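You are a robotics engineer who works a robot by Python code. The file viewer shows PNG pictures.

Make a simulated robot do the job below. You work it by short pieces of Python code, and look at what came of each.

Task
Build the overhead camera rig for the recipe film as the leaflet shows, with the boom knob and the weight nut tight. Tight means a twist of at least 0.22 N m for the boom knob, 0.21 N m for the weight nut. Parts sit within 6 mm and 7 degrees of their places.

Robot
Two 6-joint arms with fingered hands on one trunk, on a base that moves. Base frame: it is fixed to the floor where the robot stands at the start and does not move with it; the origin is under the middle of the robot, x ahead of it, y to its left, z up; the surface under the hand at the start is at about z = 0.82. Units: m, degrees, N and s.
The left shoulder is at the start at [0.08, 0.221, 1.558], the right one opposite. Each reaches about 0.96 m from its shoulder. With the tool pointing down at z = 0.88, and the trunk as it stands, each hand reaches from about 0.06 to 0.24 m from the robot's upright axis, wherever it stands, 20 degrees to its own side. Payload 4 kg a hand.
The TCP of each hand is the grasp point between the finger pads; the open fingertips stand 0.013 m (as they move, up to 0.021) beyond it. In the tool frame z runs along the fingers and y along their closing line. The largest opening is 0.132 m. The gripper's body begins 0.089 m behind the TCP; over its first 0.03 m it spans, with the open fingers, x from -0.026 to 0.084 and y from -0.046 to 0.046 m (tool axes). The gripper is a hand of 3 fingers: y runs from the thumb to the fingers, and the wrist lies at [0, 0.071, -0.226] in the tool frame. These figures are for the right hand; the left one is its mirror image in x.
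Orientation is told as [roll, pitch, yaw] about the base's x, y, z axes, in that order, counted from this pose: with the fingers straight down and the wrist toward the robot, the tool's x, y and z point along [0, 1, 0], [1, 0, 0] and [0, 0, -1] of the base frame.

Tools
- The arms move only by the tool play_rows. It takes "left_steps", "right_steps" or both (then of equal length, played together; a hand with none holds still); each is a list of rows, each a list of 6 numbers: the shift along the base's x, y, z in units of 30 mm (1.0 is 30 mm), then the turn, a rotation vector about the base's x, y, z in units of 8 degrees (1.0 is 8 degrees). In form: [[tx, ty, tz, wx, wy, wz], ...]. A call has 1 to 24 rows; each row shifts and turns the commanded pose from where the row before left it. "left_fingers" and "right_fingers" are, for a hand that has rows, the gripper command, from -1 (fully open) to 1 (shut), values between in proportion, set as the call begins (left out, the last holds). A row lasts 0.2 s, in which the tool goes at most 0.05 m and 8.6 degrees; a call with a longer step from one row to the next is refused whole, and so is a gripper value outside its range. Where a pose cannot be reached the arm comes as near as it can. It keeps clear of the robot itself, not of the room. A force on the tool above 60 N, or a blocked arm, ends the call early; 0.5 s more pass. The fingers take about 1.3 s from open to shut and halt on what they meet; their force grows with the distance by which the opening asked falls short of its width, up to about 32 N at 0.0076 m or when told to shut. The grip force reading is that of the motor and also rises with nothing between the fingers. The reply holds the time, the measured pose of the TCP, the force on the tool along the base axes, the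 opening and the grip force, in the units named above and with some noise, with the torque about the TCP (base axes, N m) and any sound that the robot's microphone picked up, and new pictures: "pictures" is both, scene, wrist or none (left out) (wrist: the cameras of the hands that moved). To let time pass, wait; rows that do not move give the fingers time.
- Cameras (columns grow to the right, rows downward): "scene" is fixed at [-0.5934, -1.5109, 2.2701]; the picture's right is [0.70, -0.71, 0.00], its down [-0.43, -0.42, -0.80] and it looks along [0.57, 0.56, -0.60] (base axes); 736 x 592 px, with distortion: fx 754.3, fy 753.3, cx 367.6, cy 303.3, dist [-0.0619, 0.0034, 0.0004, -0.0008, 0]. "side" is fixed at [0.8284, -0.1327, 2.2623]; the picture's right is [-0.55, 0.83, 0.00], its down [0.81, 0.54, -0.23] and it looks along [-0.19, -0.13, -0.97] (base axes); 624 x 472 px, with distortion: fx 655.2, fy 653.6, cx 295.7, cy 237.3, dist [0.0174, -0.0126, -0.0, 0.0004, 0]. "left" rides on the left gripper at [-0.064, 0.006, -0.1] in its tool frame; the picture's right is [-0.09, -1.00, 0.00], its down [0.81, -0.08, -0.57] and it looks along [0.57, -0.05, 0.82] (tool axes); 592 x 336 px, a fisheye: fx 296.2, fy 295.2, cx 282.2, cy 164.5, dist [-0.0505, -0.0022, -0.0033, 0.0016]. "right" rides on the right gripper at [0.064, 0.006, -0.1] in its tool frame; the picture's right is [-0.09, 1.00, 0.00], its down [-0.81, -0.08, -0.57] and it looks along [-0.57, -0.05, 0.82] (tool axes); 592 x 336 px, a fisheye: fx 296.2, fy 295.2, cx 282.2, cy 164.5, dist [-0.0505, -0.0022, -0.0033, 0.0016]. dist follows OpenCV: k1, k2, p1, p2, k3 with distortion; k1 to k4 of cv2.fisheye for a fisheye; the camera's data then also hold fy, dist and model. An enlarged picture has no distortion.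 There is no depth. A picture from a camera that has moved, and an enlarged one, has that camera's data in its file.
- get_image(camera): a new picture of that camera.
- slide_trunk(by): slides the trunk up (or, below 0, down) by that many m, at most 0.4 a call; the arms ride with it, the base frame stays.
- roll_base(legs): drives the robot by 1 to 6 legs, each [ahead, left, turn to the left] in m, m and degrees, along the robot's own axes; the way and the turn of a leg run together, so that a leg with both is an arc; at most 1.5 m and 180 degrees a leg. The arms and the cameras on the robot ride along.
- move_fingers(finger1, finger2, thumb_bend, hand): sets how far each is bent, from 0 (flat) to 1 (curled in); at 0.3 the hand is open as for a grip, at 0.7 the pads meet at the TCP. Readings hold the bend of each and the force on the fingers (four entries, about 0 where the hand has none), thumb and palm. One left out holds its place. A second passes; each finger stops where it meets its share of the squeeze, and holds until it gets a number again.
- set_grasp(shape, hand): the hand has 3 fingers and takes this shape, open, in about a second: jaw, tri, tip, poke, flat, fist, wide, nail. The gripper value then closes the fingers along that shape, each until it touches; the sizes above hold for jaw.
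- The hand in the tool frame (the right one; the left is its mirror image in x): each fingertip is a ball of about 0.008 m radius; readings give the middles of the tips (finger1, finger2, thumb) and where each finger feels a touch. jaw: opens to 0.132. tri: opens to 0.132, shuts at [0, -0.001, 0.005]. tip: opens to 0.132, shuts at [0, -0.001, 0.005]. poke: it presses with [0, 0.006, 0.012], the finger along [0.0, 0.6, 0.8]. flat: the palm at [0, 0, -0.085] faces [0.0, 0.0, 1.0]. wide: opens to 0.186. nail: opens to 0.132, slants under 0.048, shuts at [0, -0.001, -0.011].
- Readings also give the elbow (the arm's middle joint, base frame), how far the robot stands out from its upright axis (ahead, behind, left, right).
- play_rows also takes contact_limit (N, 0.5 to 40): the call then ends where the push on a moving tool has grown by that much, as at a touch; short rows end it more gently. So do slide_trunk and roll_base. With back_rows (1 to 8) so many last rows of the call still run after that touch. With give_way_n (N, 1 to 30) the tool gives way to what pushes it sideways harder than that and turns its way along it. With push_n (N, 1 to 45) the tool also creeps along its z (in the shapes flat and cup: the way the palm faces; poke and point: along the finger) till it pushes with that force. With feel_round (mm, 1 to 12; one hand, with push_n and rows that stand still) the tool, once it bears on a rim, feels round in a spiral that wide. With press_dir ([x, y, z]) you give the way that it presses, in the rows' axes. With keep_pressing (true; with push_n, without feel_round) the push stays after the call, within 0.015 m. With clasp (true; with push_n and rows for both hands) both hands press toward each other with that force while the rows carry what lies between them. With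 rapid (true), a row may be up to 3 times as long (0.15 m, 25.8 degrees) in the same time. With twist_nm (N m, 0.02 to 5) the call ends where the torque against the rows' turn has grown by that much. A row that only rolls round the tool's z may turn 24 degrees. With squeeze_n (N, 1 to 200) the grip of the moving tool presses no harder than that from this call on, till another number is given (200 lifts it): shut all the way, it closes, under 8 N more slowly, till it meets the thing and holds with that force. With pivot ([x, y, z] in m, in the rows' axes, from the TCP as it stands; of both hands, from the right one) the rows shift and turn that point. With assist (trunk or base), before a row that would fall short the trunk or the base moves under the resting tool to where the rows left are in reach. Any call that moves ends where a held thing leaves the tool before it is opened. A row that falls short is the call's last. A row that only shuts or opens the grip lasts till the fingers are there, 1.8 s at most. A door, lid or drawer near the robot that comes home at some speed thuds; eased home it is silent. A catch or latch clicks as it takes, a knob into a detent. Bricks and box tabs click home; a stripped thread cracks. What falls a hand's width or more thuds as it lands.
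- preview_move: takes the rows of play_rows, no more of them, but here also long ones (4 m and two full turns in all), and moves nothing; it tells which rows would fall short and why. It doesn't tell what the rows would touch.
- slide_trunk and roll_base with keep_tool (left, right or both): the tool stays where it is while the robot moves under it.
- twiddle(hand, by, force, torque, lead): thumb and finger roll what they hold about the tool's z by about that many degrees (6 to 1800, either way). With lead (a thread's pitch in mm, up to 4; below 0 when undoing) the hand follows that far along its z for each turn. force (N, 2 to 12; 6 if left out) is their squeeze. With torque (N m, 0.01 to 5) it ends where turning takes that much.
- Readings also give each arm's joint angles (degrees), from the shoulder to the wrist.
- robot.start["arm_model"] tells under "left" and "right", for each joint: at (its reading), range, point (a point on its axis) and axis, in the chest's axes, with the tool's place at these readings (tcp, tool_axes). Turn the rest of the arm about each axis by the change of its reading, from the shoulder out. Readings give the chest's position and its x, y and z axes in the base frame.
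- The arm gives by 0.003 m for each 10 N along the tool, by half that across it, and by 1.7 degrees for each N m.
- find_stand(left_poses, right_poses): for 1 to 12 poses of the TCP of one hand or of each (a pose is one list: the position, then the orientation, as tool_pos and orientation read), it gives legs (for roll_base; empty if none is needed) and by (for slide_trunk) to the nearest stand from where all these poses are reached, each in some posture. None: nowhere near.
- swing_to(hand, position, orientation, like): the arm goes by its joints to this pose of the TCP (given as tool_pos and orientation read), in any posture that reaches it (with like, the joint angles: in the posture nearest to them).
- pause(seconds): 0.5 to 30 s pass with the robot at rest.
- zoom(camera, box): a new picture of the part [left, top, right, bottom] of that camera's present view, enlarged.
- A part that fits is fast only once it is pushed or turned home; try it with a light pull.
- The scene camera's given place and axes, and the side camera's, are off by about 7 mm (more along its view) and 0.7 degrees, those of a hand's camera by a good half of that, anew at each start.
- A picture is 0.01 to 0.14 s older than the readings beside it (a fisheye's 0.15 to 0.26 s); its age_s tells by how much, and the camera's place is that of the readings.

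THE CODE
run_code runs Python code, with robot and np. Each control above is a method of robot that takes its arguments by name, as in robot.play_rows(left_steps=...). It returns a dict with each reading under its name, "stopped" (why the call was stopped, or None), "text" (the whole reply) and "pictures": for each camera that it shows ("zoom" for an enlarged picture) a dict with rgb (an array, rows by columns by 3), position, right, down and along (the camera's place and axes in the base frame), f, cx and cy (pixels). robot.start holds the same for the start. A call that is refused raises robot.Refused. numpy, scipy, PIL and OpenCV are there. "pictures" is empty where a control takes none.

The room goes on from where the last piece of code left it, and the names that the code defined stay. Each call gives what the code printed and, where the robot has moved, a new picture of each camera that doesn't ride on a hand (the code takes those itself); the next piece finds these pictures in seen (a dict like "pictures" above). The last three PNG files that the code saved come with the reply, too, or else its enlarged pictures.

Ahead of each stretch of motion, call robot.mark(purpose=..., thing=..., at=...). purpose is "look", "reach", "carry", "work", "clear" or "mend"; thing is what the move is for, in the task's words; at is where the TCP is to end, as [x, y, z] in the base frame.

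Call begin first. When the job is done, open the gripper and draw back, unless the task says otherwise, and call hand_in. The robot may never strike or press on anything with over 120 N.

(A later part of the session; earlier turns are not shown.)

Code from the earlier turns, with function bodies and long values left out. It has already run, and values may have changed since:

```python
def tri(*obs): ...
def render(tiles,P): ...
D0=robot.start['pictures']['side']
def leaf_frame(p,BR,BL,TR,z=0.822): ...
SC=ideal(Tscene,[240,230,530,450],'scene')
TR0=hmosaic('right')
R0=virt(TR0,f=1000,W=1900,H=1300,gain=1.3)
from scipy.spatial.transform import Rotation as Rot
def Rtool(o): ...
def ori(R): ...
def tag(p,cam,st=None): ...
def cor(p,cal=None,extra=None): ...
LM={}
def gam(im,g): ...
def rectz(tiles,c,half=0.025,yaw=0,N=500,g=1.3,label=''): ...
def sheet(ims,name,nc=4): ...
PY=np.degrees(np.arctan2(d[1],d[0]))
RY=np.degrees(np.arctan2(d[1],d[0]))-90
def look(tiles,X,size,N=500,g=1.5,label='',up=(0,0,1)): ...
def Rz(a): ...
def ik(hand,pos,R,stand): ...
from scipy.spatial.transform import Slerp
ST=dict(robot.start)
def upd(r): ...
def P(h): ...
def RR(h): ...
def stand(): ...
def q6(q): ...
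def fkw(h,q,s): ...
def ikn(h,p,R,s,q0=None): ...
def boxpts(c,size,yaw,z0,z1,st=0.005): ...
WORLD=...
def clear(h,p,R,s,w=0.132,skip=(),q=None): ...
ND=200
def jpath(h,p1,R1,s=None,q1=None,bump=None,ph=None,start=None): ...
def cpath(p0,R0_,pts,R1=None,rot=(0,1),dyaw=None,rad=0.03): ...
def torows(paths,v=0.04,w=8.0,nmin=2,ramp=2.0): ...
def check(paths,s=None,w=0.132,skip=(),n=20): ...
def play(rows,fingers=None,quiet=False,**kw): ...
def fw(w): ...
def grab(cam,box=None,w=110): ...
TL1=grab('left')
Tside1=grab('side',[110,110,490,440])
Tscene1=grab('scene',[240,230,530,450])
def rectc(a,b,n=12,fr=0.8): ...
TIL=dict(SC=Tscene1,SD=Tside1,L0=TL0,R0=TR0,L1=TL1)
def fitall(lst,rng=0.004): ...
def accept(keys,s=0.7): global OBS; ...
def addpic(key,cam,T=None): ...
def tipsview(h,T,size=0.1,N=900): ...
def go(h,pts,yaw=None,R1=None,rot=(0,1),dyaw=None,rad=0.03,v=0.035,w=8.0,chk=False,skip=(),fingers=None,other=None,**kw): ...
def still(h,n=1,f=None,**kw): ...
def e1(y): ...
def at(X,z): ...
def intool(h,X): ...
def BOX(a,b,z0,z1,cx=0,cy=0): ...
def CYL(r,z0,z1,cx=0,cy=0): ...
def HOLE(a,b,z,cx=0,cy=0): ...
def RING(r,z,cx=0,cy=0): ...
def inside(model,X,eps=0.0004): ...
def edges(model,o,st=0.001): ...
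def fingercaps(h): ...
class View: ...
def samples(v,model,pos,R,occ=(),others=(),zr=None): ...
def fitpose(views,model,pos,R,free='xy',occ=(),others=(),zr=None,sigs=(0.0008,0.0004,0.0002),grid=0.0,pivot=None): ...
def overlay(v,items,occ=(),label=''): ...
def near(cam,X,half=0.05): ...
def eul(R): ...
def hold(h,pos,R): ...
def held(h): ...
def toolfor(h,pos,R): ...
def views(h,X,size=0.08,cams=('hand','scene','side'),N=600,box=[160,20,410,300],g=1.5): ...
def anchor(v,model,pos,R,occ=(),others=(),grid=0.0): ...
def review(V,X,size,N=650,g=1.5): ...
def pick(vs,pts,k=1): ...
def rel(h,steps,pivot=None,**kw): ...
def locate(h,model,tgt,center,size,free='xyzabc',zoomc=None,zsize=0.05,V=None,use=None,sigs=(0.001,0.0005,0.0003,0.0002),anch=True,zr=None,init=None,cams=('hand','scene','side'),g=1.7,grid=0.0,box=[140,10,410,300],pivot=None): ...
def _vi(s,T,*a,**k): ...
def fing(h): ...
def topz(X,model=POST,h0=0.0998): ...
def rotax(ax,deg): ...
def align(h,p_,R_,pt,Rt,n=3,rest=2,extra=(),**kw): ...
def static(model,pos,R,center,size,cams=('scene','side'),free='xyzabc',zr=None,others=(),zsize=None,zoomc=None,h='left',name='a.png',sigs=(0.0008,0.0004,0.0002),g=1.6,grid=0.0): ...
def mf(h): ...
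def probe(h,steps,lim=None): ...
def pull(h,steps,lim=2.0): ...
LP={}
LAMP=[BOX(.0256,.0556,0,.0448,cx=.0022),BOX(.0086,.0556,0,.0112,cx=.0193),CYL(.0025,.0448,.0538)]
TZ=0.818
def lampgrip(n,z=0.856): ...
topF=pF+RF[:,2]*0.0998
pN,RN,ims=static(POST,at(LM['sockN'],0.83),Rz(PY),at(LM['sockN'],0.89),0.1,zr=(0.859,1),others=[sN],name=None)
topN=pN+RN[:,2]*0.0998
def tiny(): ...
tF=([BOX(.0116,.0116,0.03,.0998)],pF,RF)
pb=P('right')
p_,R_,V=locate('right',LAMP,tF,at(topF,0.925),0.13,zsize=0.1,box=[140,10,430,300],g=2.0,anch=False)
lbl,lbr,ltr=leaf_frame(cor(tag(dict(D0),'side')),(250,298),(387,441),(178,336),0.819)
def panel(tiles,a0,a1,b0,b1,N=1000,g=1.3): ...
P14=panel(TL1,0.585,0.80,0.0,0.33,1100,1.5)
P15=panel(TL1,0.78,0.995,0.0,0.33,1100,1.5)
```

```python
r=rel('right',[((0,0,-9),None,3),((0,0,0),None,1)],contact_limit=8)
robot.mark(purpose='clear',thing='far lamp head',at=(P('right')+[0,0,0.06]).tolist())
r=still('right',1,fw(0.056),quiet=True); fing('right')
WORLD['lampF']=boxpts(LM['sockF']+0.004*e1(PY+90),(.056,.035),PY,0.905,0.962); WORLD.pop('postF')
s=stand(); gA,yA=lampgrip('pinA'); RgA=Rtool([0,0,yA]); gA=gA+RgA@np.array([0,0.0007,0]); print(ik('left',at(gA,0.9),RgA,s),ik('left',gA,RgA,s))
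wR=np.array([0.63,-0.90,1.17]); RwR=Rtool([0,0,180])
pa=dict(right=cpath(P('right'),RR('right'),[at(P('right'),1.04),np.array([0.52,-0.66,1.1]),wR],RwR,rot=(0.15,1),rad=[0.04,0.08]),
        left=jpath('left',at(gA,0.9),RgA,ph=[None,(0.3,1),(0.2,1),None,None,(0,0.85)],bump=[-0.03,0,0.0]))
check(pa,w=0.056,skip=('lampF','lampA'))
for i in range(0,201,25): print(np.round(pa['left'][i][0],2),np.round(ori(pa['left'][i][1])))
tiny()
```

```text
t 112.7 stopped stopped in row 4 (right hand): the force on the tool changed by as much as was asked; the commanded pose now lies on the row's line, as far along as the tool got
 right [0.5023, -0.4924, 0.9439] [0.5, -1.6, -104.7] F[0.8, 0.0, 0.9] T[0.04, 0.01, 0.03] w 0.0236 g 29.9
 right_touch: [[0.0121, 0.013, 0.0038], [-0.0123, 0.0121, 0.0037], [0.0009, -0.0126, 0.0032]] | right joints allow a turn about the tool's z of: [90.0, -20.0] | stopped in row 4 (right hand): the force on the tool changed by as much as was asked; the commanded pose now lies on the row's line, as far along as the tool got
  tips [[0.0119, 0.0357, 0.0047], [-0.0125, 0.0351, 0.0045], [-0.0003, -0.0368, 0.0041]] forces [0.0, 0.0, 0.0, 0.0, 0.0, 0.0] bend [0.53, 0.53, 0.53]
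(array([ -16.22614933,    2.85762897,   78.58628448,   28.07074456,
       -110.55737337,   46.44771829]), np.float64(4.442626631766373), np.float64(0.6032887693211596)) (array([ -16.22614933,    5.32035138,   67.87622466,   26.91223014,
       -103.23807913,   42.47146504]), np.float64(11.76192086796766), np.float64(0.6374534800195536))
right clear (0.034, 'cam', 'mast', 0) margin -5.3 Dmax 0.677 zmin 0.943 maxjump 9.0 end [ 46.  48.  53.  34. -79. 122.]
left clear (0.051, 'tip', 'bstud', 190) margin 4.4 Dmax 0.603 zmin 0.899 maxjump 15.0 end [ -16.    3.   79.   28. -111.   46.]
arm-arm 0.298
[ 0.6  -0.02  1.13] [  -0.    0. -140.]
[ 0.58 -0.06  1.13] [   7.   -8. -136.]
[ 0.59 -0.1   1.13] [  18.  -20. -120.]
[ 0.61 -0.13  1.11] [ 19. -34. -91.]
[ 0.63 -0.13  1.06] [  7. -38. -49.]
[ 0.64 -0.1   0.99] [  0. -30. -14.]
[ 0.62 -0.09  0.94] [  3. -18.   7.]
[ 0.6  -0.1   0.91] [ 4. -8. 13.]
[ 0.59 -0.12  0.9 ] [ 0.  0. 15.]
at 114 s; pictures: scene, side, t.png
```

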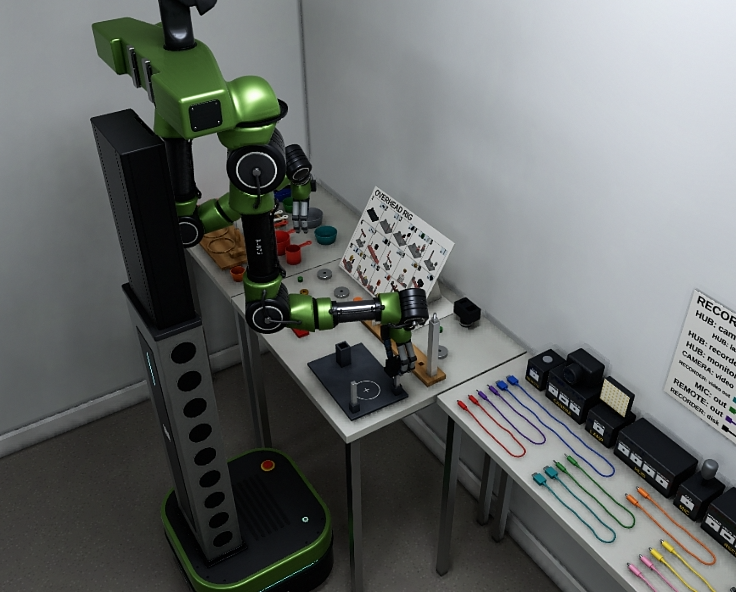

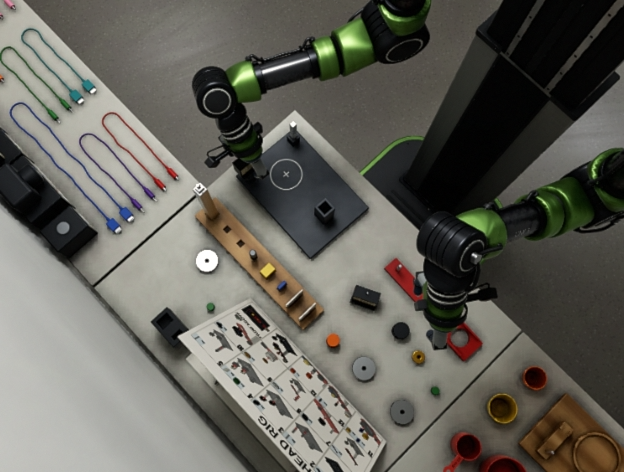

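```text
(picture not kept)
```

```python
def chain(*ps,wts=None):
    wts=np.array(wts or [1]*len(ps),float); n=np.round(wts/wts.sum()*ND).astype(int); n[-1]=ND-n[:-1].sum(); out=[ps[0][0]]
    for pa_,k in zip(ps,n):
        Ps=np.array([x[0] for x in pa_]); u=np.linspace(0,len(pa_)-1,k+1)[1:]; Rs=Slerp(np.arange(len(pa_)),Rot.from_matrix([x[1] for x in pa_]))(u).as_matrix()
        out+=[(np.array([np.interp(x,np.arange(len(pa_)),Ps[:,j]) for j in range(3)]),R) for x,R in zip(u,Rs)]
    return out
def jfrom(h,pa_,p1,R1,s=None,**kw):
    s=s or stand(); p0,R0_=pa_[-1]; return jpath(h,p1,R1,s,start=(p0,R0_,ikn(h,p0,R0_,s)),**kw)
a=cpath(P('right'),RR('right'),[at(P('right'),1.0)]); pa['right']=chain(a,jfrom('right',a,wR,RwR,bump=[-0.02,0,0.01]),wts=[1,4])
check(pa,w=0.056,skip=('lampF','lampA')); print(min(clear('right',*pa['right'][i],s,0.056) for i in range(0,201,4)))
robot.mark(purpose='reach',thing='near lamp head',at=at(gA,0.9).tolist())
r=play(torows(pa,0.04),fingers=dict(left=fw(0.056))); r=still('left',1,quiet=True)
T=addpic('L5','left'); W=[View(T,LP['pinA'][0]+[0,0,0.025],0.1,600,2.0)]
p,R=fitpose(W,LAMP,*LP['pinA'],'xyc',fingercaps('left')); print(p-LP['pinA'][0],eul(R))
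pLF,RLF,ims=static(LAMP,at(LM['sockF']-0.0022*e1(PY+90),0.9075),Rz(PY+90),at(LM['sockF'],0.93),0.1,g=2.2,name=None)
sheet([overlay(W[0],[(LAMP,p,R)],fingercaps('left'))]+ims,'a.png')
```

```text
right clear (0.034, 'cam', 'mast', 0) margin 3.8 Dmax 0.677 zmin 0.943 maxjump 4.0 end [ 46.  48.  53.  34. -79. 122.]
left clear (0.051, 'tip', 'bstud', 190) margin 4.4 Dmax 0.603 zmin 0.899 maxjump 15.0 end [ -16.    3.   79.   28. -111.   46.]
arm-arm 0.298
(0.006, 'tip', 'lampF')
t 121.3 stopped None
 right [0.6289, -0.9005, 1.1707] [0.1, -0.3, 179.9] F[0.2, 0.2, -0.5] T[-0.01, -0.01, 0.0] w 0.0556 g 0.2
 left [0.5831, -0.1201, 0.9] [0.2, 0.1, 14.6] F[0.0, 1.6, 0.1] T[-0.01, -0.01, 0.0] w 0.0566 g 0.0
 left joints allow a turn about the tool's z of: [10.0, -120.0] | right joints allow a turn about the tool's z of: [40.0, -40.0]
[1.03971657e-05 7.08183187e-04 0.00000000e+00] [ 0.   0.  14.5]
static [ 0.4998 -0.4919  0.9073] [-0.1 -1.1 75.2]
at 122 s; pictures: scene, side, a.png
```

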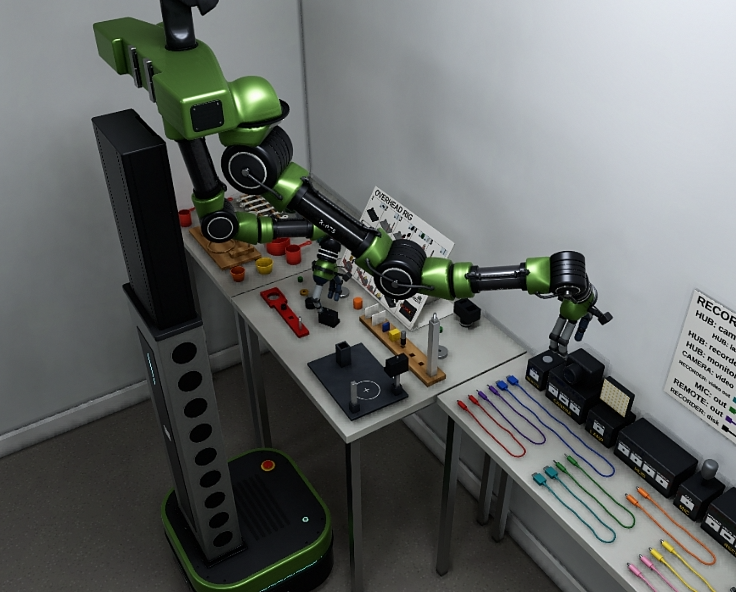

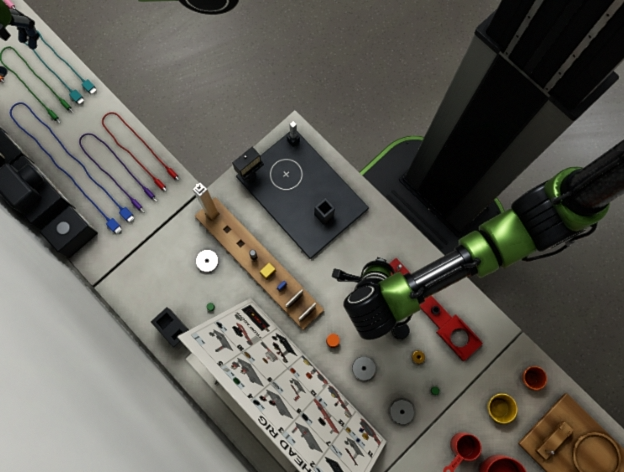

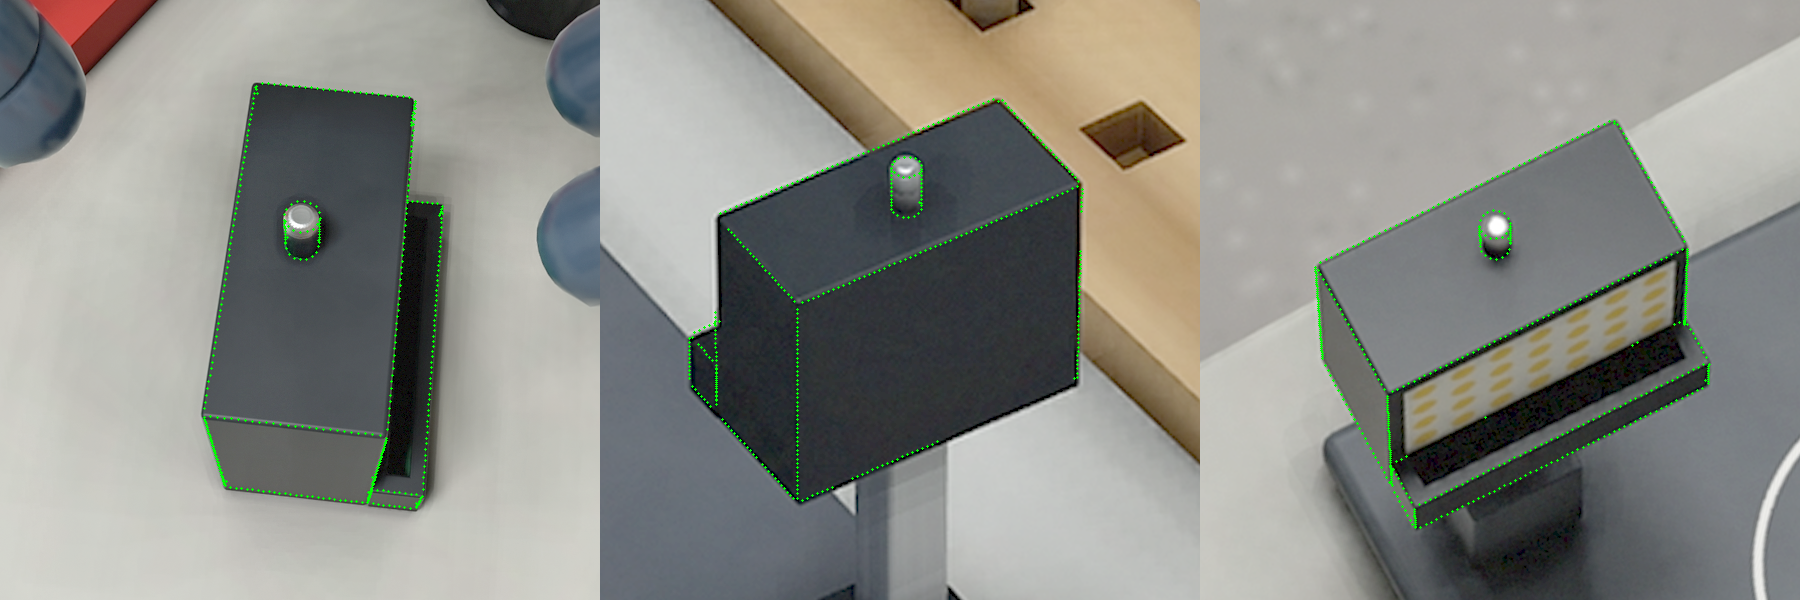

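```python
tg=gA+(p-LP['pinA'][0])*0.7
robot.mark(purpose='reach',thing='near lamp head',at=tg.tolist())
r=go('left',tg,R1=RgA,v=0.025,quiet=True)
r=still('left',1,1,squeeze_n=24); fing('left'); WORLD.pop('lampA')
p_,R_,V=locate('left',LAMP,None,LP['pinA'][0]+[0,0,0.025],0.1,zsize=0.1,init=LP['pinA'],cams=('hand','scene'),box=[140,10,430,300],g=2.2)
RlN=Rz(72.5); hN=topN-RlN@np.array([0.0022,0,0])
tp,tR=toolfor('left',at(hN,0.938),RlN); print(tp,ori(tR))
pts=[at(P('left'),0.93),np.array([0.47,-0.25,1.0]),tp+[0,0.0,0.022],tp]
pa=go('left',pts,R1=tR,rot=(0.05,0.7),rad=[0.04,0.08,0.015],chk=True,skip=('postN',))
```

```text
t 125.1 stopped None
 left [0.5874, -0.1214, 0.8563] [0.0, -0.2, 14.7] F[0.4, 0.5, -0.1] T[0.04, -0.01, -0.03] w 0.0225 g 23.8
 left_mean force: [0.07, -0.03, 0.11] | left_touch: [[-0.011, 0.015, 0.0054], [0.0116, 0.0153, 0.006], [0.0002, -0.011, 0.0023]] | right_mean force: [-0.03, -0.16, 0.07] | left joints allow a turn about the tool's z of: [220.0, -120.0]
  tips [[-0.0114, 0.0198, 0.0054], [0.0125, 0.02, 0.0058], [-0.0002, -0.0174, 0.0022]] forces [12.0, 10.3, 0.0, 0.0, 22.2, 0.0] bend [0.63, 0.63, 0.64]
part [ 0.5866 -0.1213  0.8183] [-0.3  1.8 14.1]
[ 0.37204755 -0.46003567  0.97596829] [ 0.30735534 -1.97688242 73.0408606 ]
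left clear (0.049, 'finger', 'bstud', 0) margin 2.5 Dmax 0.635 zmin 0.856 maxjump 9.0 end [-68.  17.  74.  19. -57. 148.]
arm-arm 0.136
at 125 s; pictures: scene, side, a.png
```

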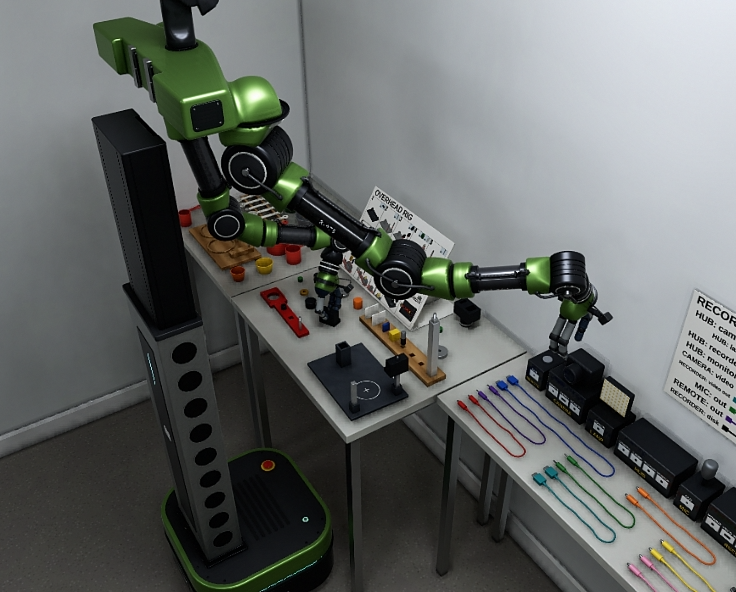

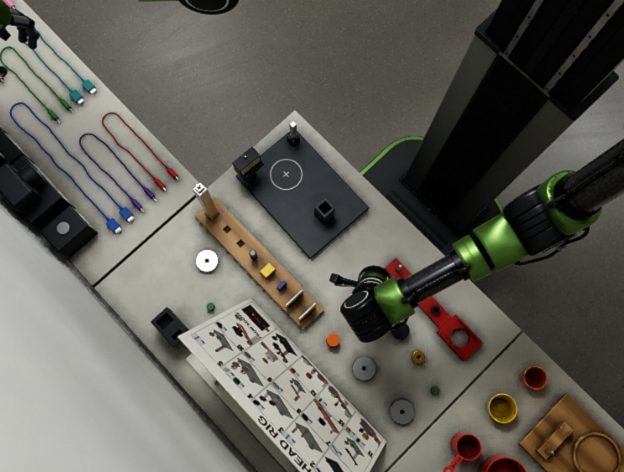

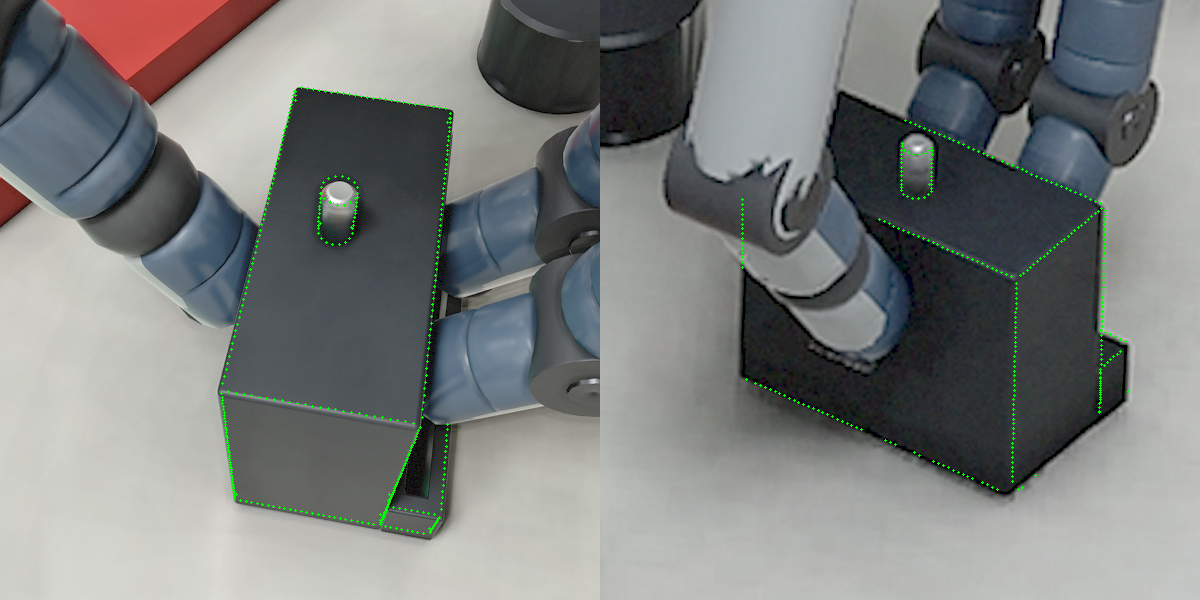

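```python
pts=[at(P('left'),0.915),np.array([0.47,-0.26,0.995]),tp+[0,0.0,0.018],tp-[0,0,0.003]]
robot.mark(purpose='carry',thing='near lamp head',at=tp.tolist())
r=go('left',pts,R1=tR,rot=(0.0,0.55),rad=[0.04,0.08,0.015]); r=still('left',1,quiet=True)
tN=([BOX(.0116,.0116,0.03,.0998)],pN,RN)
p_,R_,V=locate('left',LAMP,tN,at(topN,0.945),0.13,zsize=0.11,box=[140,10,430,300],g=2.0,anch=False); print((hN-p_)*1000)
```

```text
t 129.1 stopped None
 left [0.3726, -0.4609, 0.9725] [0.2, -2.2, 73.0] F[0.0, 0.1, -1.1] T[-0.03, 0.0, 0.02] w 0.0225 g 24.0
 left_touch: [[-0.0113, 0.0148, 0.0052], [0.0121, 0.0146, 0.0048], [0.0004, -0.0113, 0.003]] | left joints allow a turn about the tool's z of: [110.0, -10.0]
part [ 0.3714 -0.4611  0.9282] [ 1.9 -0.3 72.1]
[0.22661705 1.6487946  1.63033859]
at 129 s; pictures: scene, side, a.png
```

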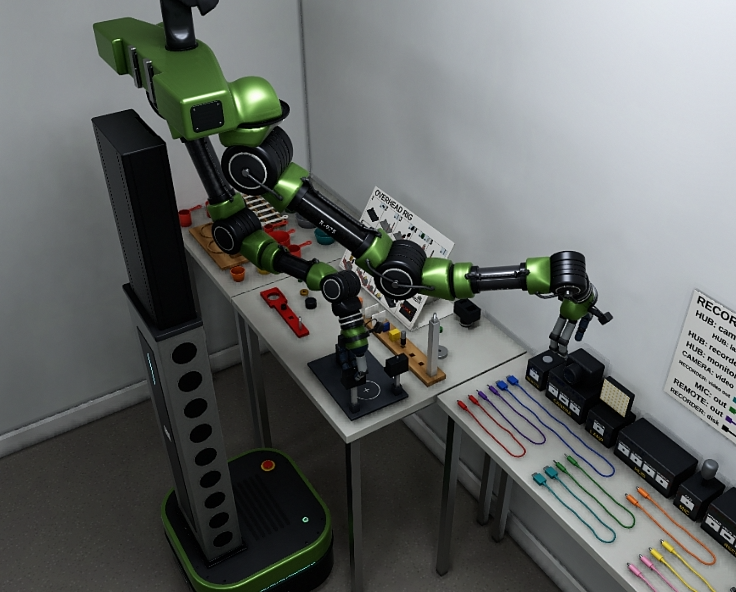

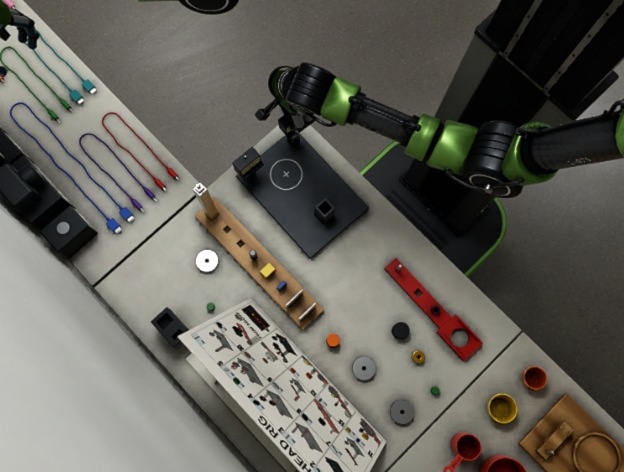

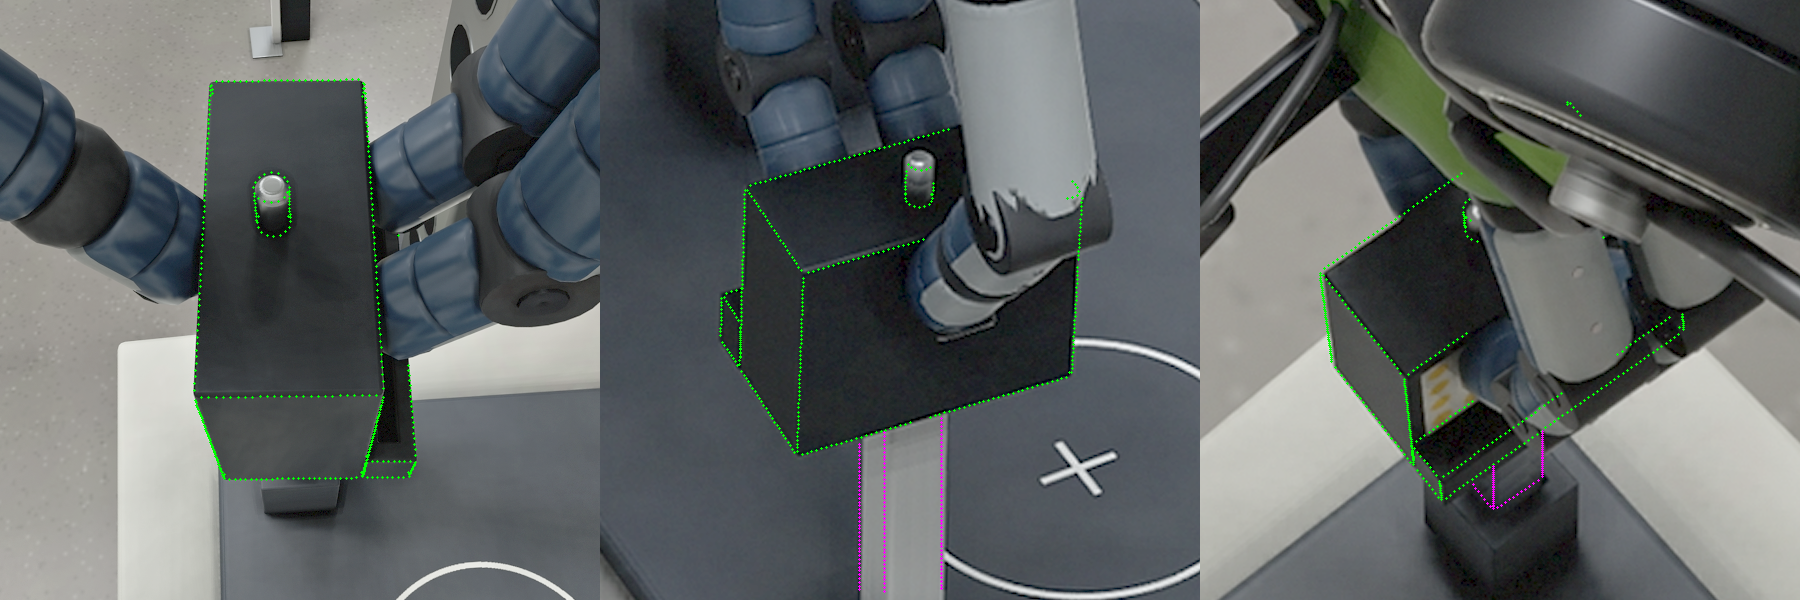

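```python
W=review(V,at(topN,0.945),0.13,1000); oc=[(a,b,r*0.8) for a,b,r in fingercaps('left')]
for U in([0],[1,2],[0,1]):
    for dz in(0,0.006):
        p,R=fitpose([W[i] for i in U],LAMP,p_+[0,0,dz],R_,'xyzabc',oc,sigs=(0.001,0.0005,0.0002)); print(U,dz,np.round(p,4),eul(R),intool('left',p))
fing('left'); print(stand(),ST['left_joint angles']); print(fkw('left',q6(ST['left_joint angles']),stand())[0])
sheet([tipsview('left',V[0].T,0.1,600),look(V[1].T,P('left'),0.1,600,2.2)['rgb']],'a.png')
```

```text
[0] 0 [ 0.3714 -0.4611  0.9281] [ 1.9 -0.6 72.1] [ 0.98 -1.84 43.83]
[0] 0.006 [ 0.3714 -0.4611  0.9281] [ 1.9 -0.6 72.1] [ 0.97 -1.84 43.83]
[1, 2] 0 [ 0.3715 -0.4606  0.9279] [ 2.  -0.1 72.1] [ 1.   -1.41 44.08]
[1, 2] 0.006 [ 0.3715 -0.4606  0.9279] [ 2.  -0.1 72.1] [ 1.   -1.41 44.08]
[0, 1] 0 [ 0.3714 -0.4612  0.9283] [ 1.9 -0.3 72.2] [ 0.94 -1.94 43.62]
[0, 1] 0.006 [ 0.3714 -0.4612  0.9283] [ 2.  -0.3 72.2] [ 0.94 -1.94 43.61]
  tips [[-0.0114, 0.0198, 0.0054], [0.0125, 0.02, 0.0058], [-0.0002, -0.0174, 0.0022]] forces [11.8, 10.9, 0.0, 0.0, 22.7, 0.0] bend [0.63, 0.63, 0.64]
(np.float64(0.18812782212398418), np.float64(-0.11814991188507756), np.float64(-12.362875757385297), 1.5846) [-68.7, 16.7, 0.0, 73.8, 18.9, -56.8, 148.5]
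[ 0.36920084 -0.46111657  0.97395899]
at 129 s; pictures: a.png
```

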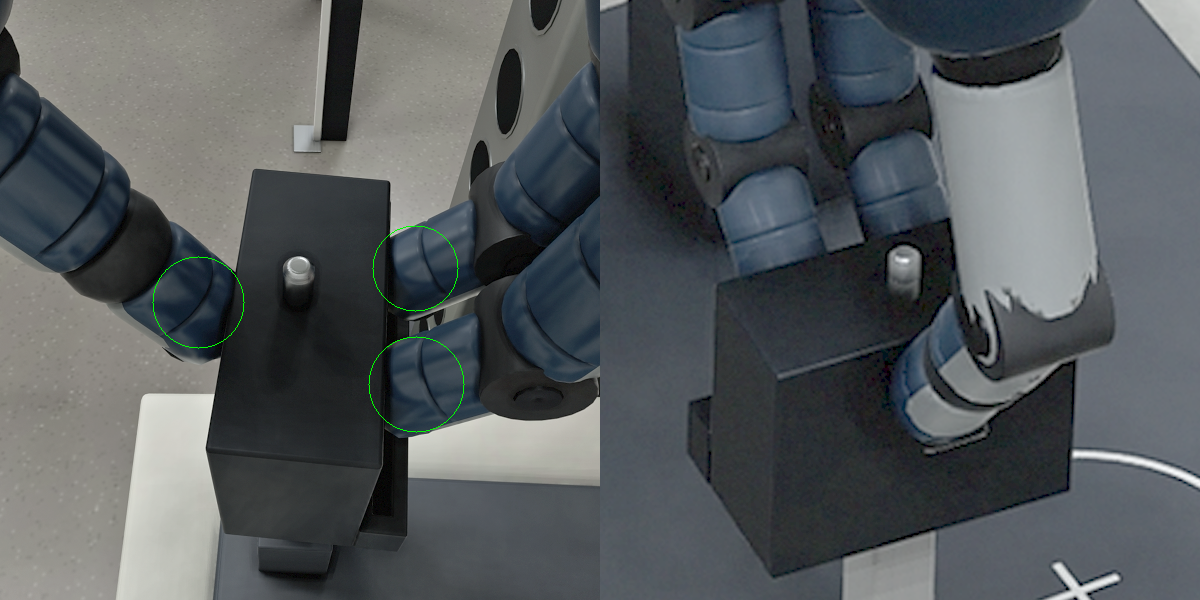

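```python
robot.mark(purpose='work',thing='near lamp head',at=(P('left')-[0,0,0.021]).tolist())
w=np.degrees(Rot.from_matrix(Rz(73)@R_.T).as_rotvec())
r=rel('left',[((0.2,1.0,-3),w,2),((0,0,-12),None,4),((0,0,-14),(0,0,2.5),7)],pivot=p_,contact_limit=11); fing('left')
p_,R_,V=locate('left',LAMP,tN,at(topN,0.925),0.13,zsize=0.1,box=[140,10,430,300],g=2.0,anch=False,init=(at(hN,0.908),Rz(75))); print((hN-p_)*1000,intool('left',p_))
```

```text
t 132.7 stopped stopped in row 13 (left hand): the force on the tool changed by as much as was asked; the commanded pose now lies on the row's line, as far along as the tool got
 left [0.3714, -0.4601, 0.951] [-1.5, -1.5, 76.0] F[-0.2, 0.7, 2.4] T[0.01, -0.01, 0.01] w 0.0224 g 23.6
 left_touch: [[-0.0115, 0.0135, 0.0046], [0.0121, 0.0143, 0.0038], [-0.0003, -0.0119, 0.0041]] | left joints allow a turn about the tool's z of: [110.0, -10.0] | stopped in row 13 (left hand): the force on the tool changed by as much as was asked; the commanded pose now lies on the row's line, as far along as the tool got
  tips [[-0.0125, 0.0193, 0.0047], [0.0123, 0.0196, 0.0039], [-0.0002, -0.0174, 0.0022]] forces [12.7, 11.7, 0.0, 0.0, 24.1, 0.0] bend [0.63, 0.63, 0.64]
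part [ 0.3714 -0.4603  0.9069] [ 0.5  0.  75. ]
[ 0.25286157  0.85262407 23.01398198] [ 1.11 -1.38 44.11]
at 133 s; pictures: scene, side, a.png
```

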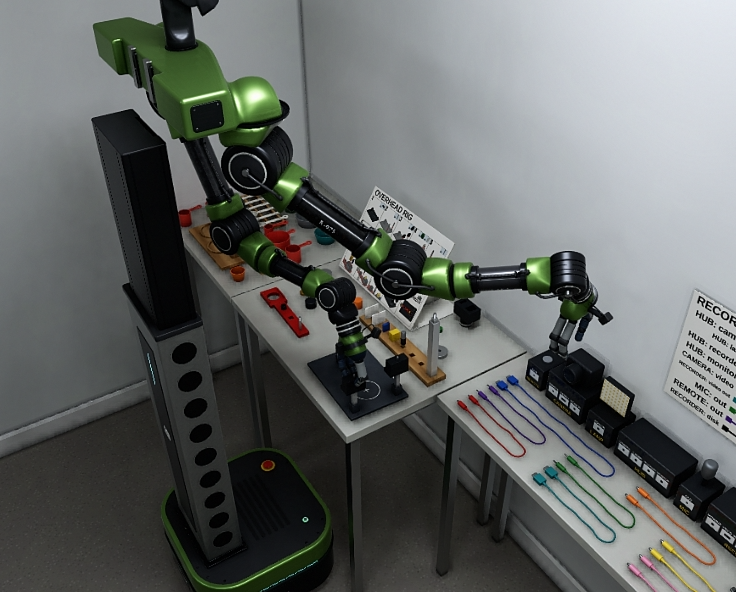

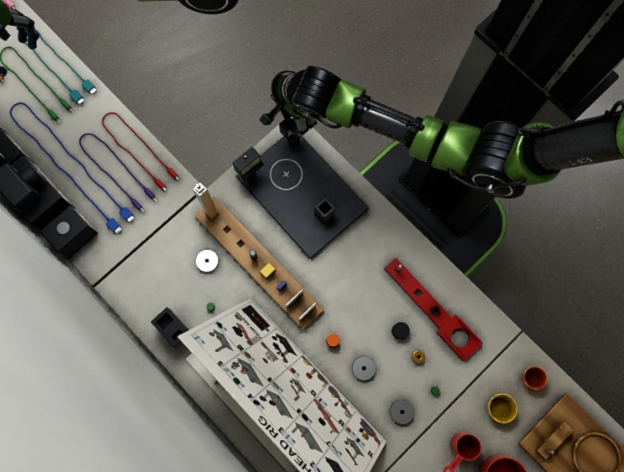

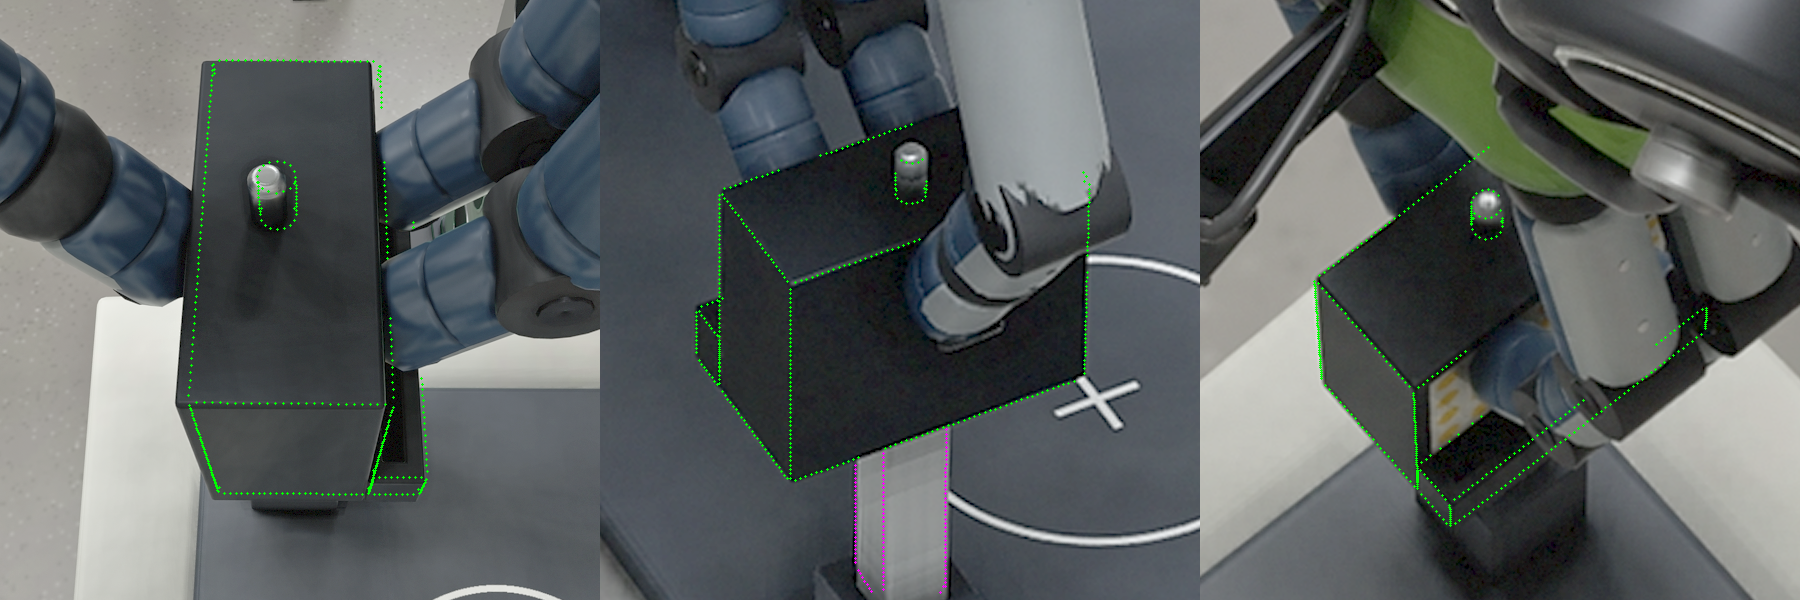

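```python
robot.mark(purpose='clear',thing='near lamp head',at=(P('left')+[0,0,0.05]).tolist())
r=upd(robot.set_grasp(shape='jaw',hand='left')); WORLD.pop('postN'); WORLD['lampN']=boxpts(LM['sockN']+0.004*e1(PY+90),(.056,.035),PY,0.905,0.962)
cR=cor(R0); cS=cor(SC)
cc=[tri((cR,1352,238),(cS,749,473))[0],tri((cR,1626,274),(cS,828,443))[0],tri((cR,1275,465),(cS,792,512))[0],tri((cR,1517,492),(cS,871,483))[0]]; print(np.round(cc,4),np.linalg.norm(cc[0]-cc[1]))
CARD=[BOX(.0028,.0496,0,.048)]; CP={}; ims=[]
for n,(a,b) in dict(c1=cc[:2],c2=cc[2:]).items():
    c=(a+b)/2; Ts=[Tside1,Tscene1,TR0,TL1]; W=[View(T,c-[0,0,0.015],0.08,900,1.2) for T in Ts]
    p,R=fitpose(W,CARD,c-[0,0,0.048],Rz(RY+90),'xyzabc',zr=(0.834,1),sigs=(0.0006,0.0003,0.0002)); print(n,np.round(p,4),eul(R)); CP[n]=(p,R)
    if n=='c2': ims+=[overlay(View(T,c-[0,0,0.015],0.07,500,1.2),[(CARD,p,R)]) for T in Ts]
Tq=near('side',pLF+[0,0,0.01],0.05)
ims+=[rectz(Tq,pLF+RLF@np.array([0.018,0,0.0112]),0.03,PY+90,g=2.4),rectz(TIL['L5'],LP['pinA'][0]+LP['pinA'][1]@np.array([0.018,0,0.0112])+[0,0.0007,0],0.03,14.5,g=2.4),rectz(Tside1,LP['pinA'][0]+LP['pinA'][1]@np.array([0.018,0,0.0112]),0.03,14.5,g=2.4)]
sheet(ims,'a.png',4)
```

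```text
[[ 0.6638 -0.2022  0.8732]
 [ 0.71   -0.2123  0.8725]
 [ 0.6554 -0.241   0.874 ]
 [ 0.7014 -0.2512  0.8726]] 0.04730889208551199
c1 [ 0.6871 -0.208   0.8252] [ 0.3  0.9 77.8]
c2 [ 0.6784 -0.2477  0.8251] [ 0.4  1.6 77.6]
at 134 s; pictures: scene, side, a.png
```

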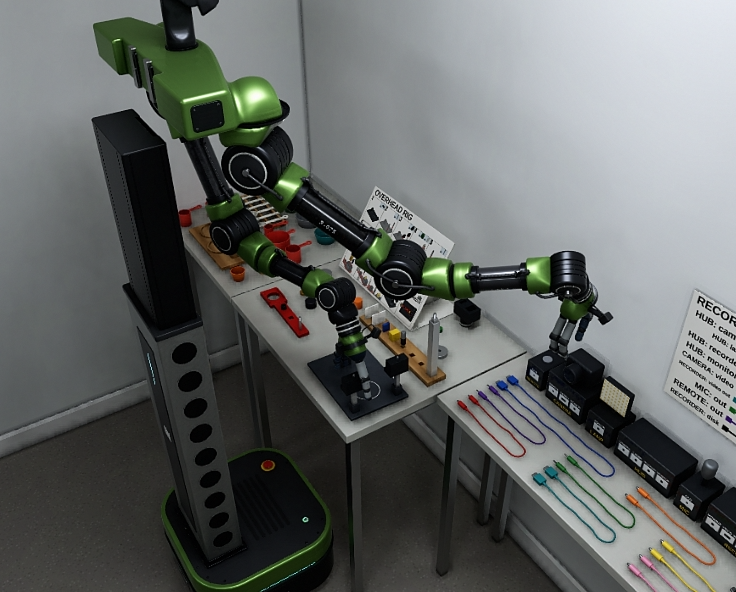

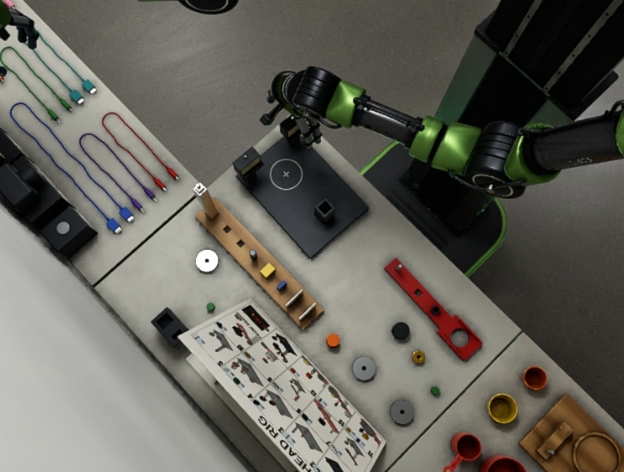

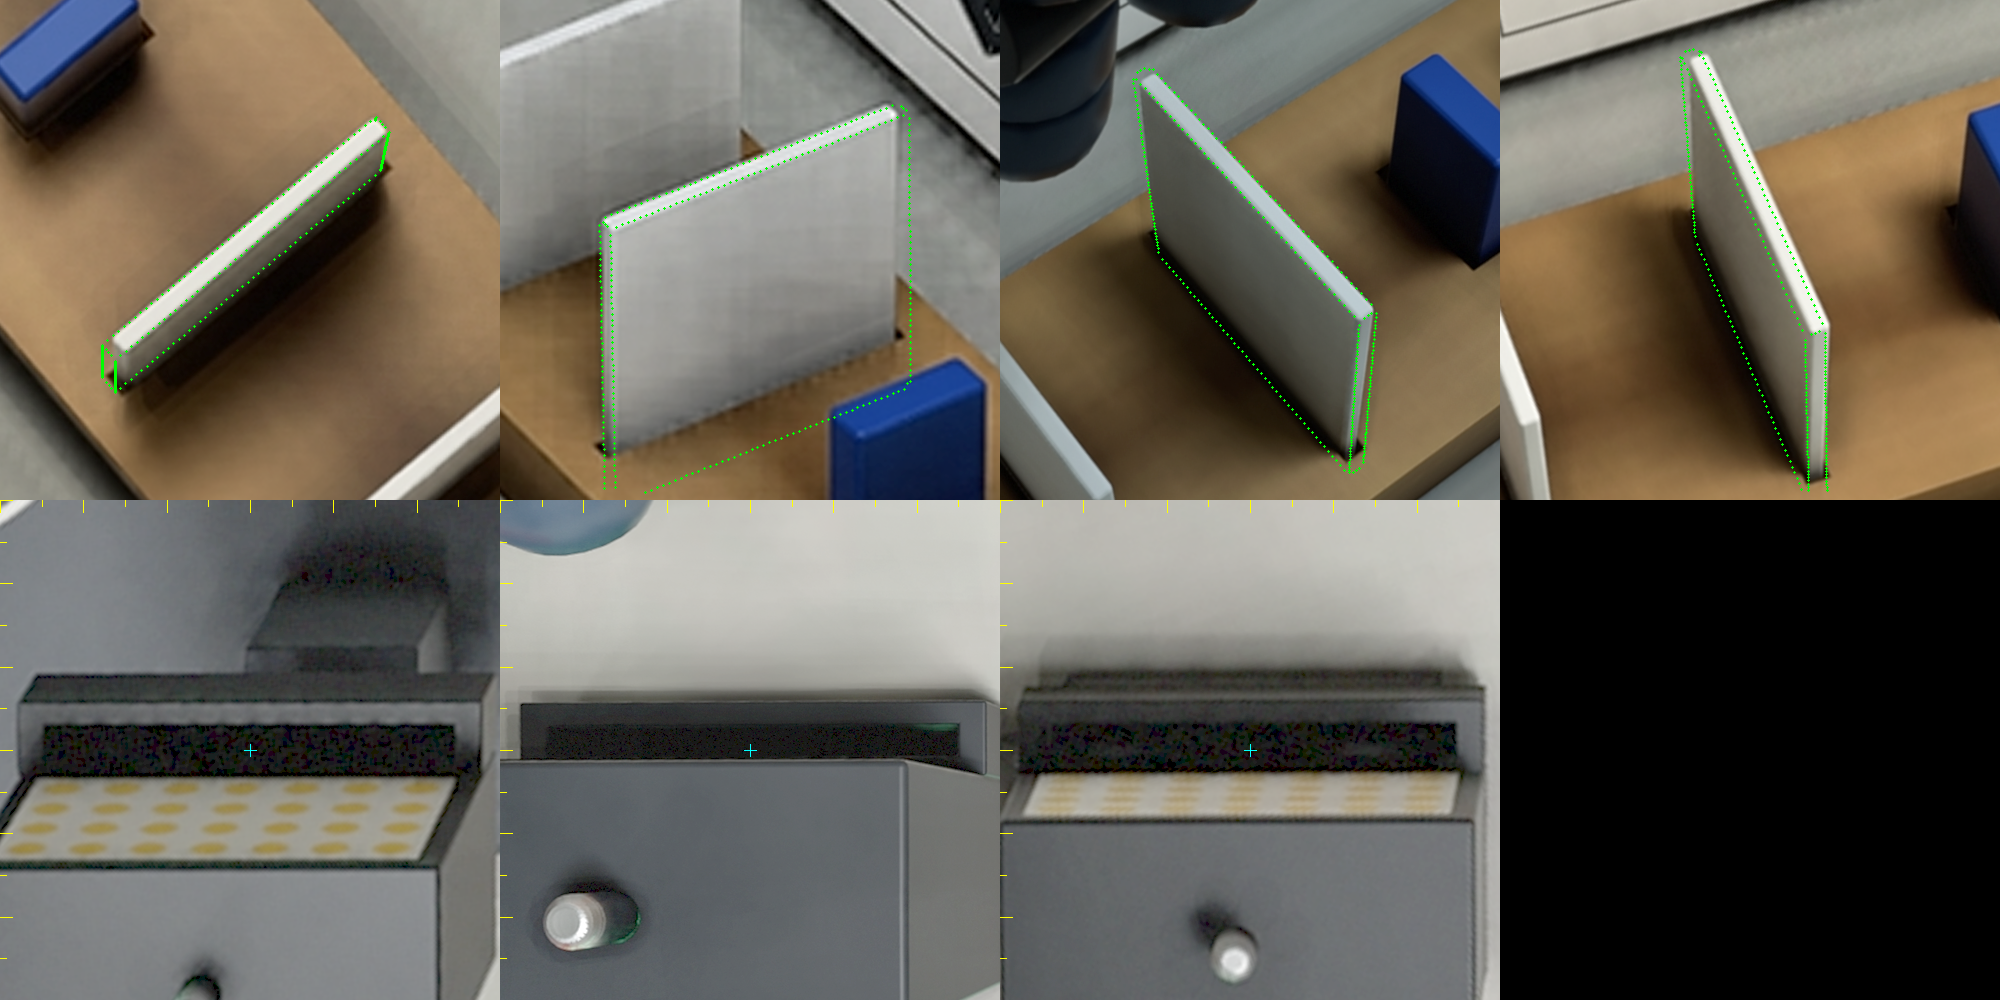

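```python
CARD=[BOX(.0028,.0477,-0.050,0)]   # origin: middle of the top edge
for n,(a,b) in dict(c1=cc[:2],c2=cc[2:]).items():
    c=(a+b)/2; W=[View(T,c-[0,0,0.015],0.08,900,1.2) for T in [Tside1,Tscene1,TR0,TL1]]
    CP[n]=fitpose(W,CARD,c,Rz(RY+90),'xyzc',zr=(0.834,1),sigs=(0.0006,0.0003,0.0002)); print(n,np.round(CP[n][0],4),eul(CP[n][1]))
Rg=Rtool([0,0,RY+90]); WORLD.pop('cards'); WORLD['c1']=boxpts(CP['c1'][0],(.048,.003),RY,TZ,0.873); WORLD['blue']=boxpts((0.669,-0.287),(.022,.007),RY,TZ,0.86)
def cardgrip(n): return CP[n][0]-Rg@np.array([0.008,0.001,0.0045-0.0048])
tg=cardgrip('c2'); print(tg)
pts=[at(P('left'),1.0),at(tg,0.96)+[-0.03,-0.015,0],at(tg,0.895)]
pa=go('left',pts,R1=Rg,rad=[0.03,0.05],chk=True,skip=('lampN',)); print(ik('left',tg,Rg,stand()),clear('left',tg,Rg,stand(),0.024))
robot.mark(purpose='reach',thing='first diffuser card',at=tg.tolist())
r=play({'left':torows(dict(left=cpath(P('left'),RR('left'),[at(P('left'),0.985)])),0.03,ramp=0.5)['left']},quiet=True)
r=go('left',[at(P('left'),1.0)+[0.01,0.007,0]]+pts[1:],R1=Rg,rad=[0.015,0.05],fingers=fw(0.024)); r=still('left',1,quiet=True)
T=grab('left',[160,10,420,300]); W=[View(T,CP['c2'][0]-[0,0,0.01],0.08,600,1.2)]
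p,R=fitpose(W,CARD,*CP['c2'],'xyzc',fingercaps('left'),zr=(0.834,1)); print(np.round((p-CP['c2'][0])*1000,1),eul(R))
pLN,RLN,ims=static(LAMP,at(hN,0.907),Rz(PY+90),at(LM['sockN'],0.93),0.1,g=2.2,name=None)
sheet([overlay(W[0],[(CARD,p,R)],fingercaps('left'))]+ims,'a.png')
```

```text
c1 [ 0.6864 -0.2073  0.8734] [ 0.   0.  78.5]
c2 [ 0.678  -0.2463  0.8731] [ 0.   0.  78.3]
[ 0.68564045 -0.24895593  0.87284727]
left clear (0.011, 'tip', 'lampF', 80) margin 19.5 Dmax 0.658 zmin 0.895 maxjump 6.0 end [-22.  16.  60.  41. -66.  98.]
arm-arm 0.133
(array([-21.5128935 ,  18.01944199,  53.69799983,  42.3508106 ,
       -62.39191962,  94.51006795]), np.float64(23.430172554515682), np.float64(0.6741087917799694)) (0.006, 'tip', 'c1')
t 137.9 stopped None
 left [0.6862, -0.249, 0.8957] [0.0, -0.5, 77.7] F[0.7, -0.1, 0.5] T[0.01, 0.01, -0.01] w 0.0238 g 0.1
 left joints allow a turn about the tool's z of: [80.0, -50.0]
[-10.3   1.3 -13.7] [ 0.   0.  78.1]
static [ 0.3716 -0.4591  0.9071] [ 0.2 -0.6 75.1]
at 138 s; pictures: scene, side, a.png
```

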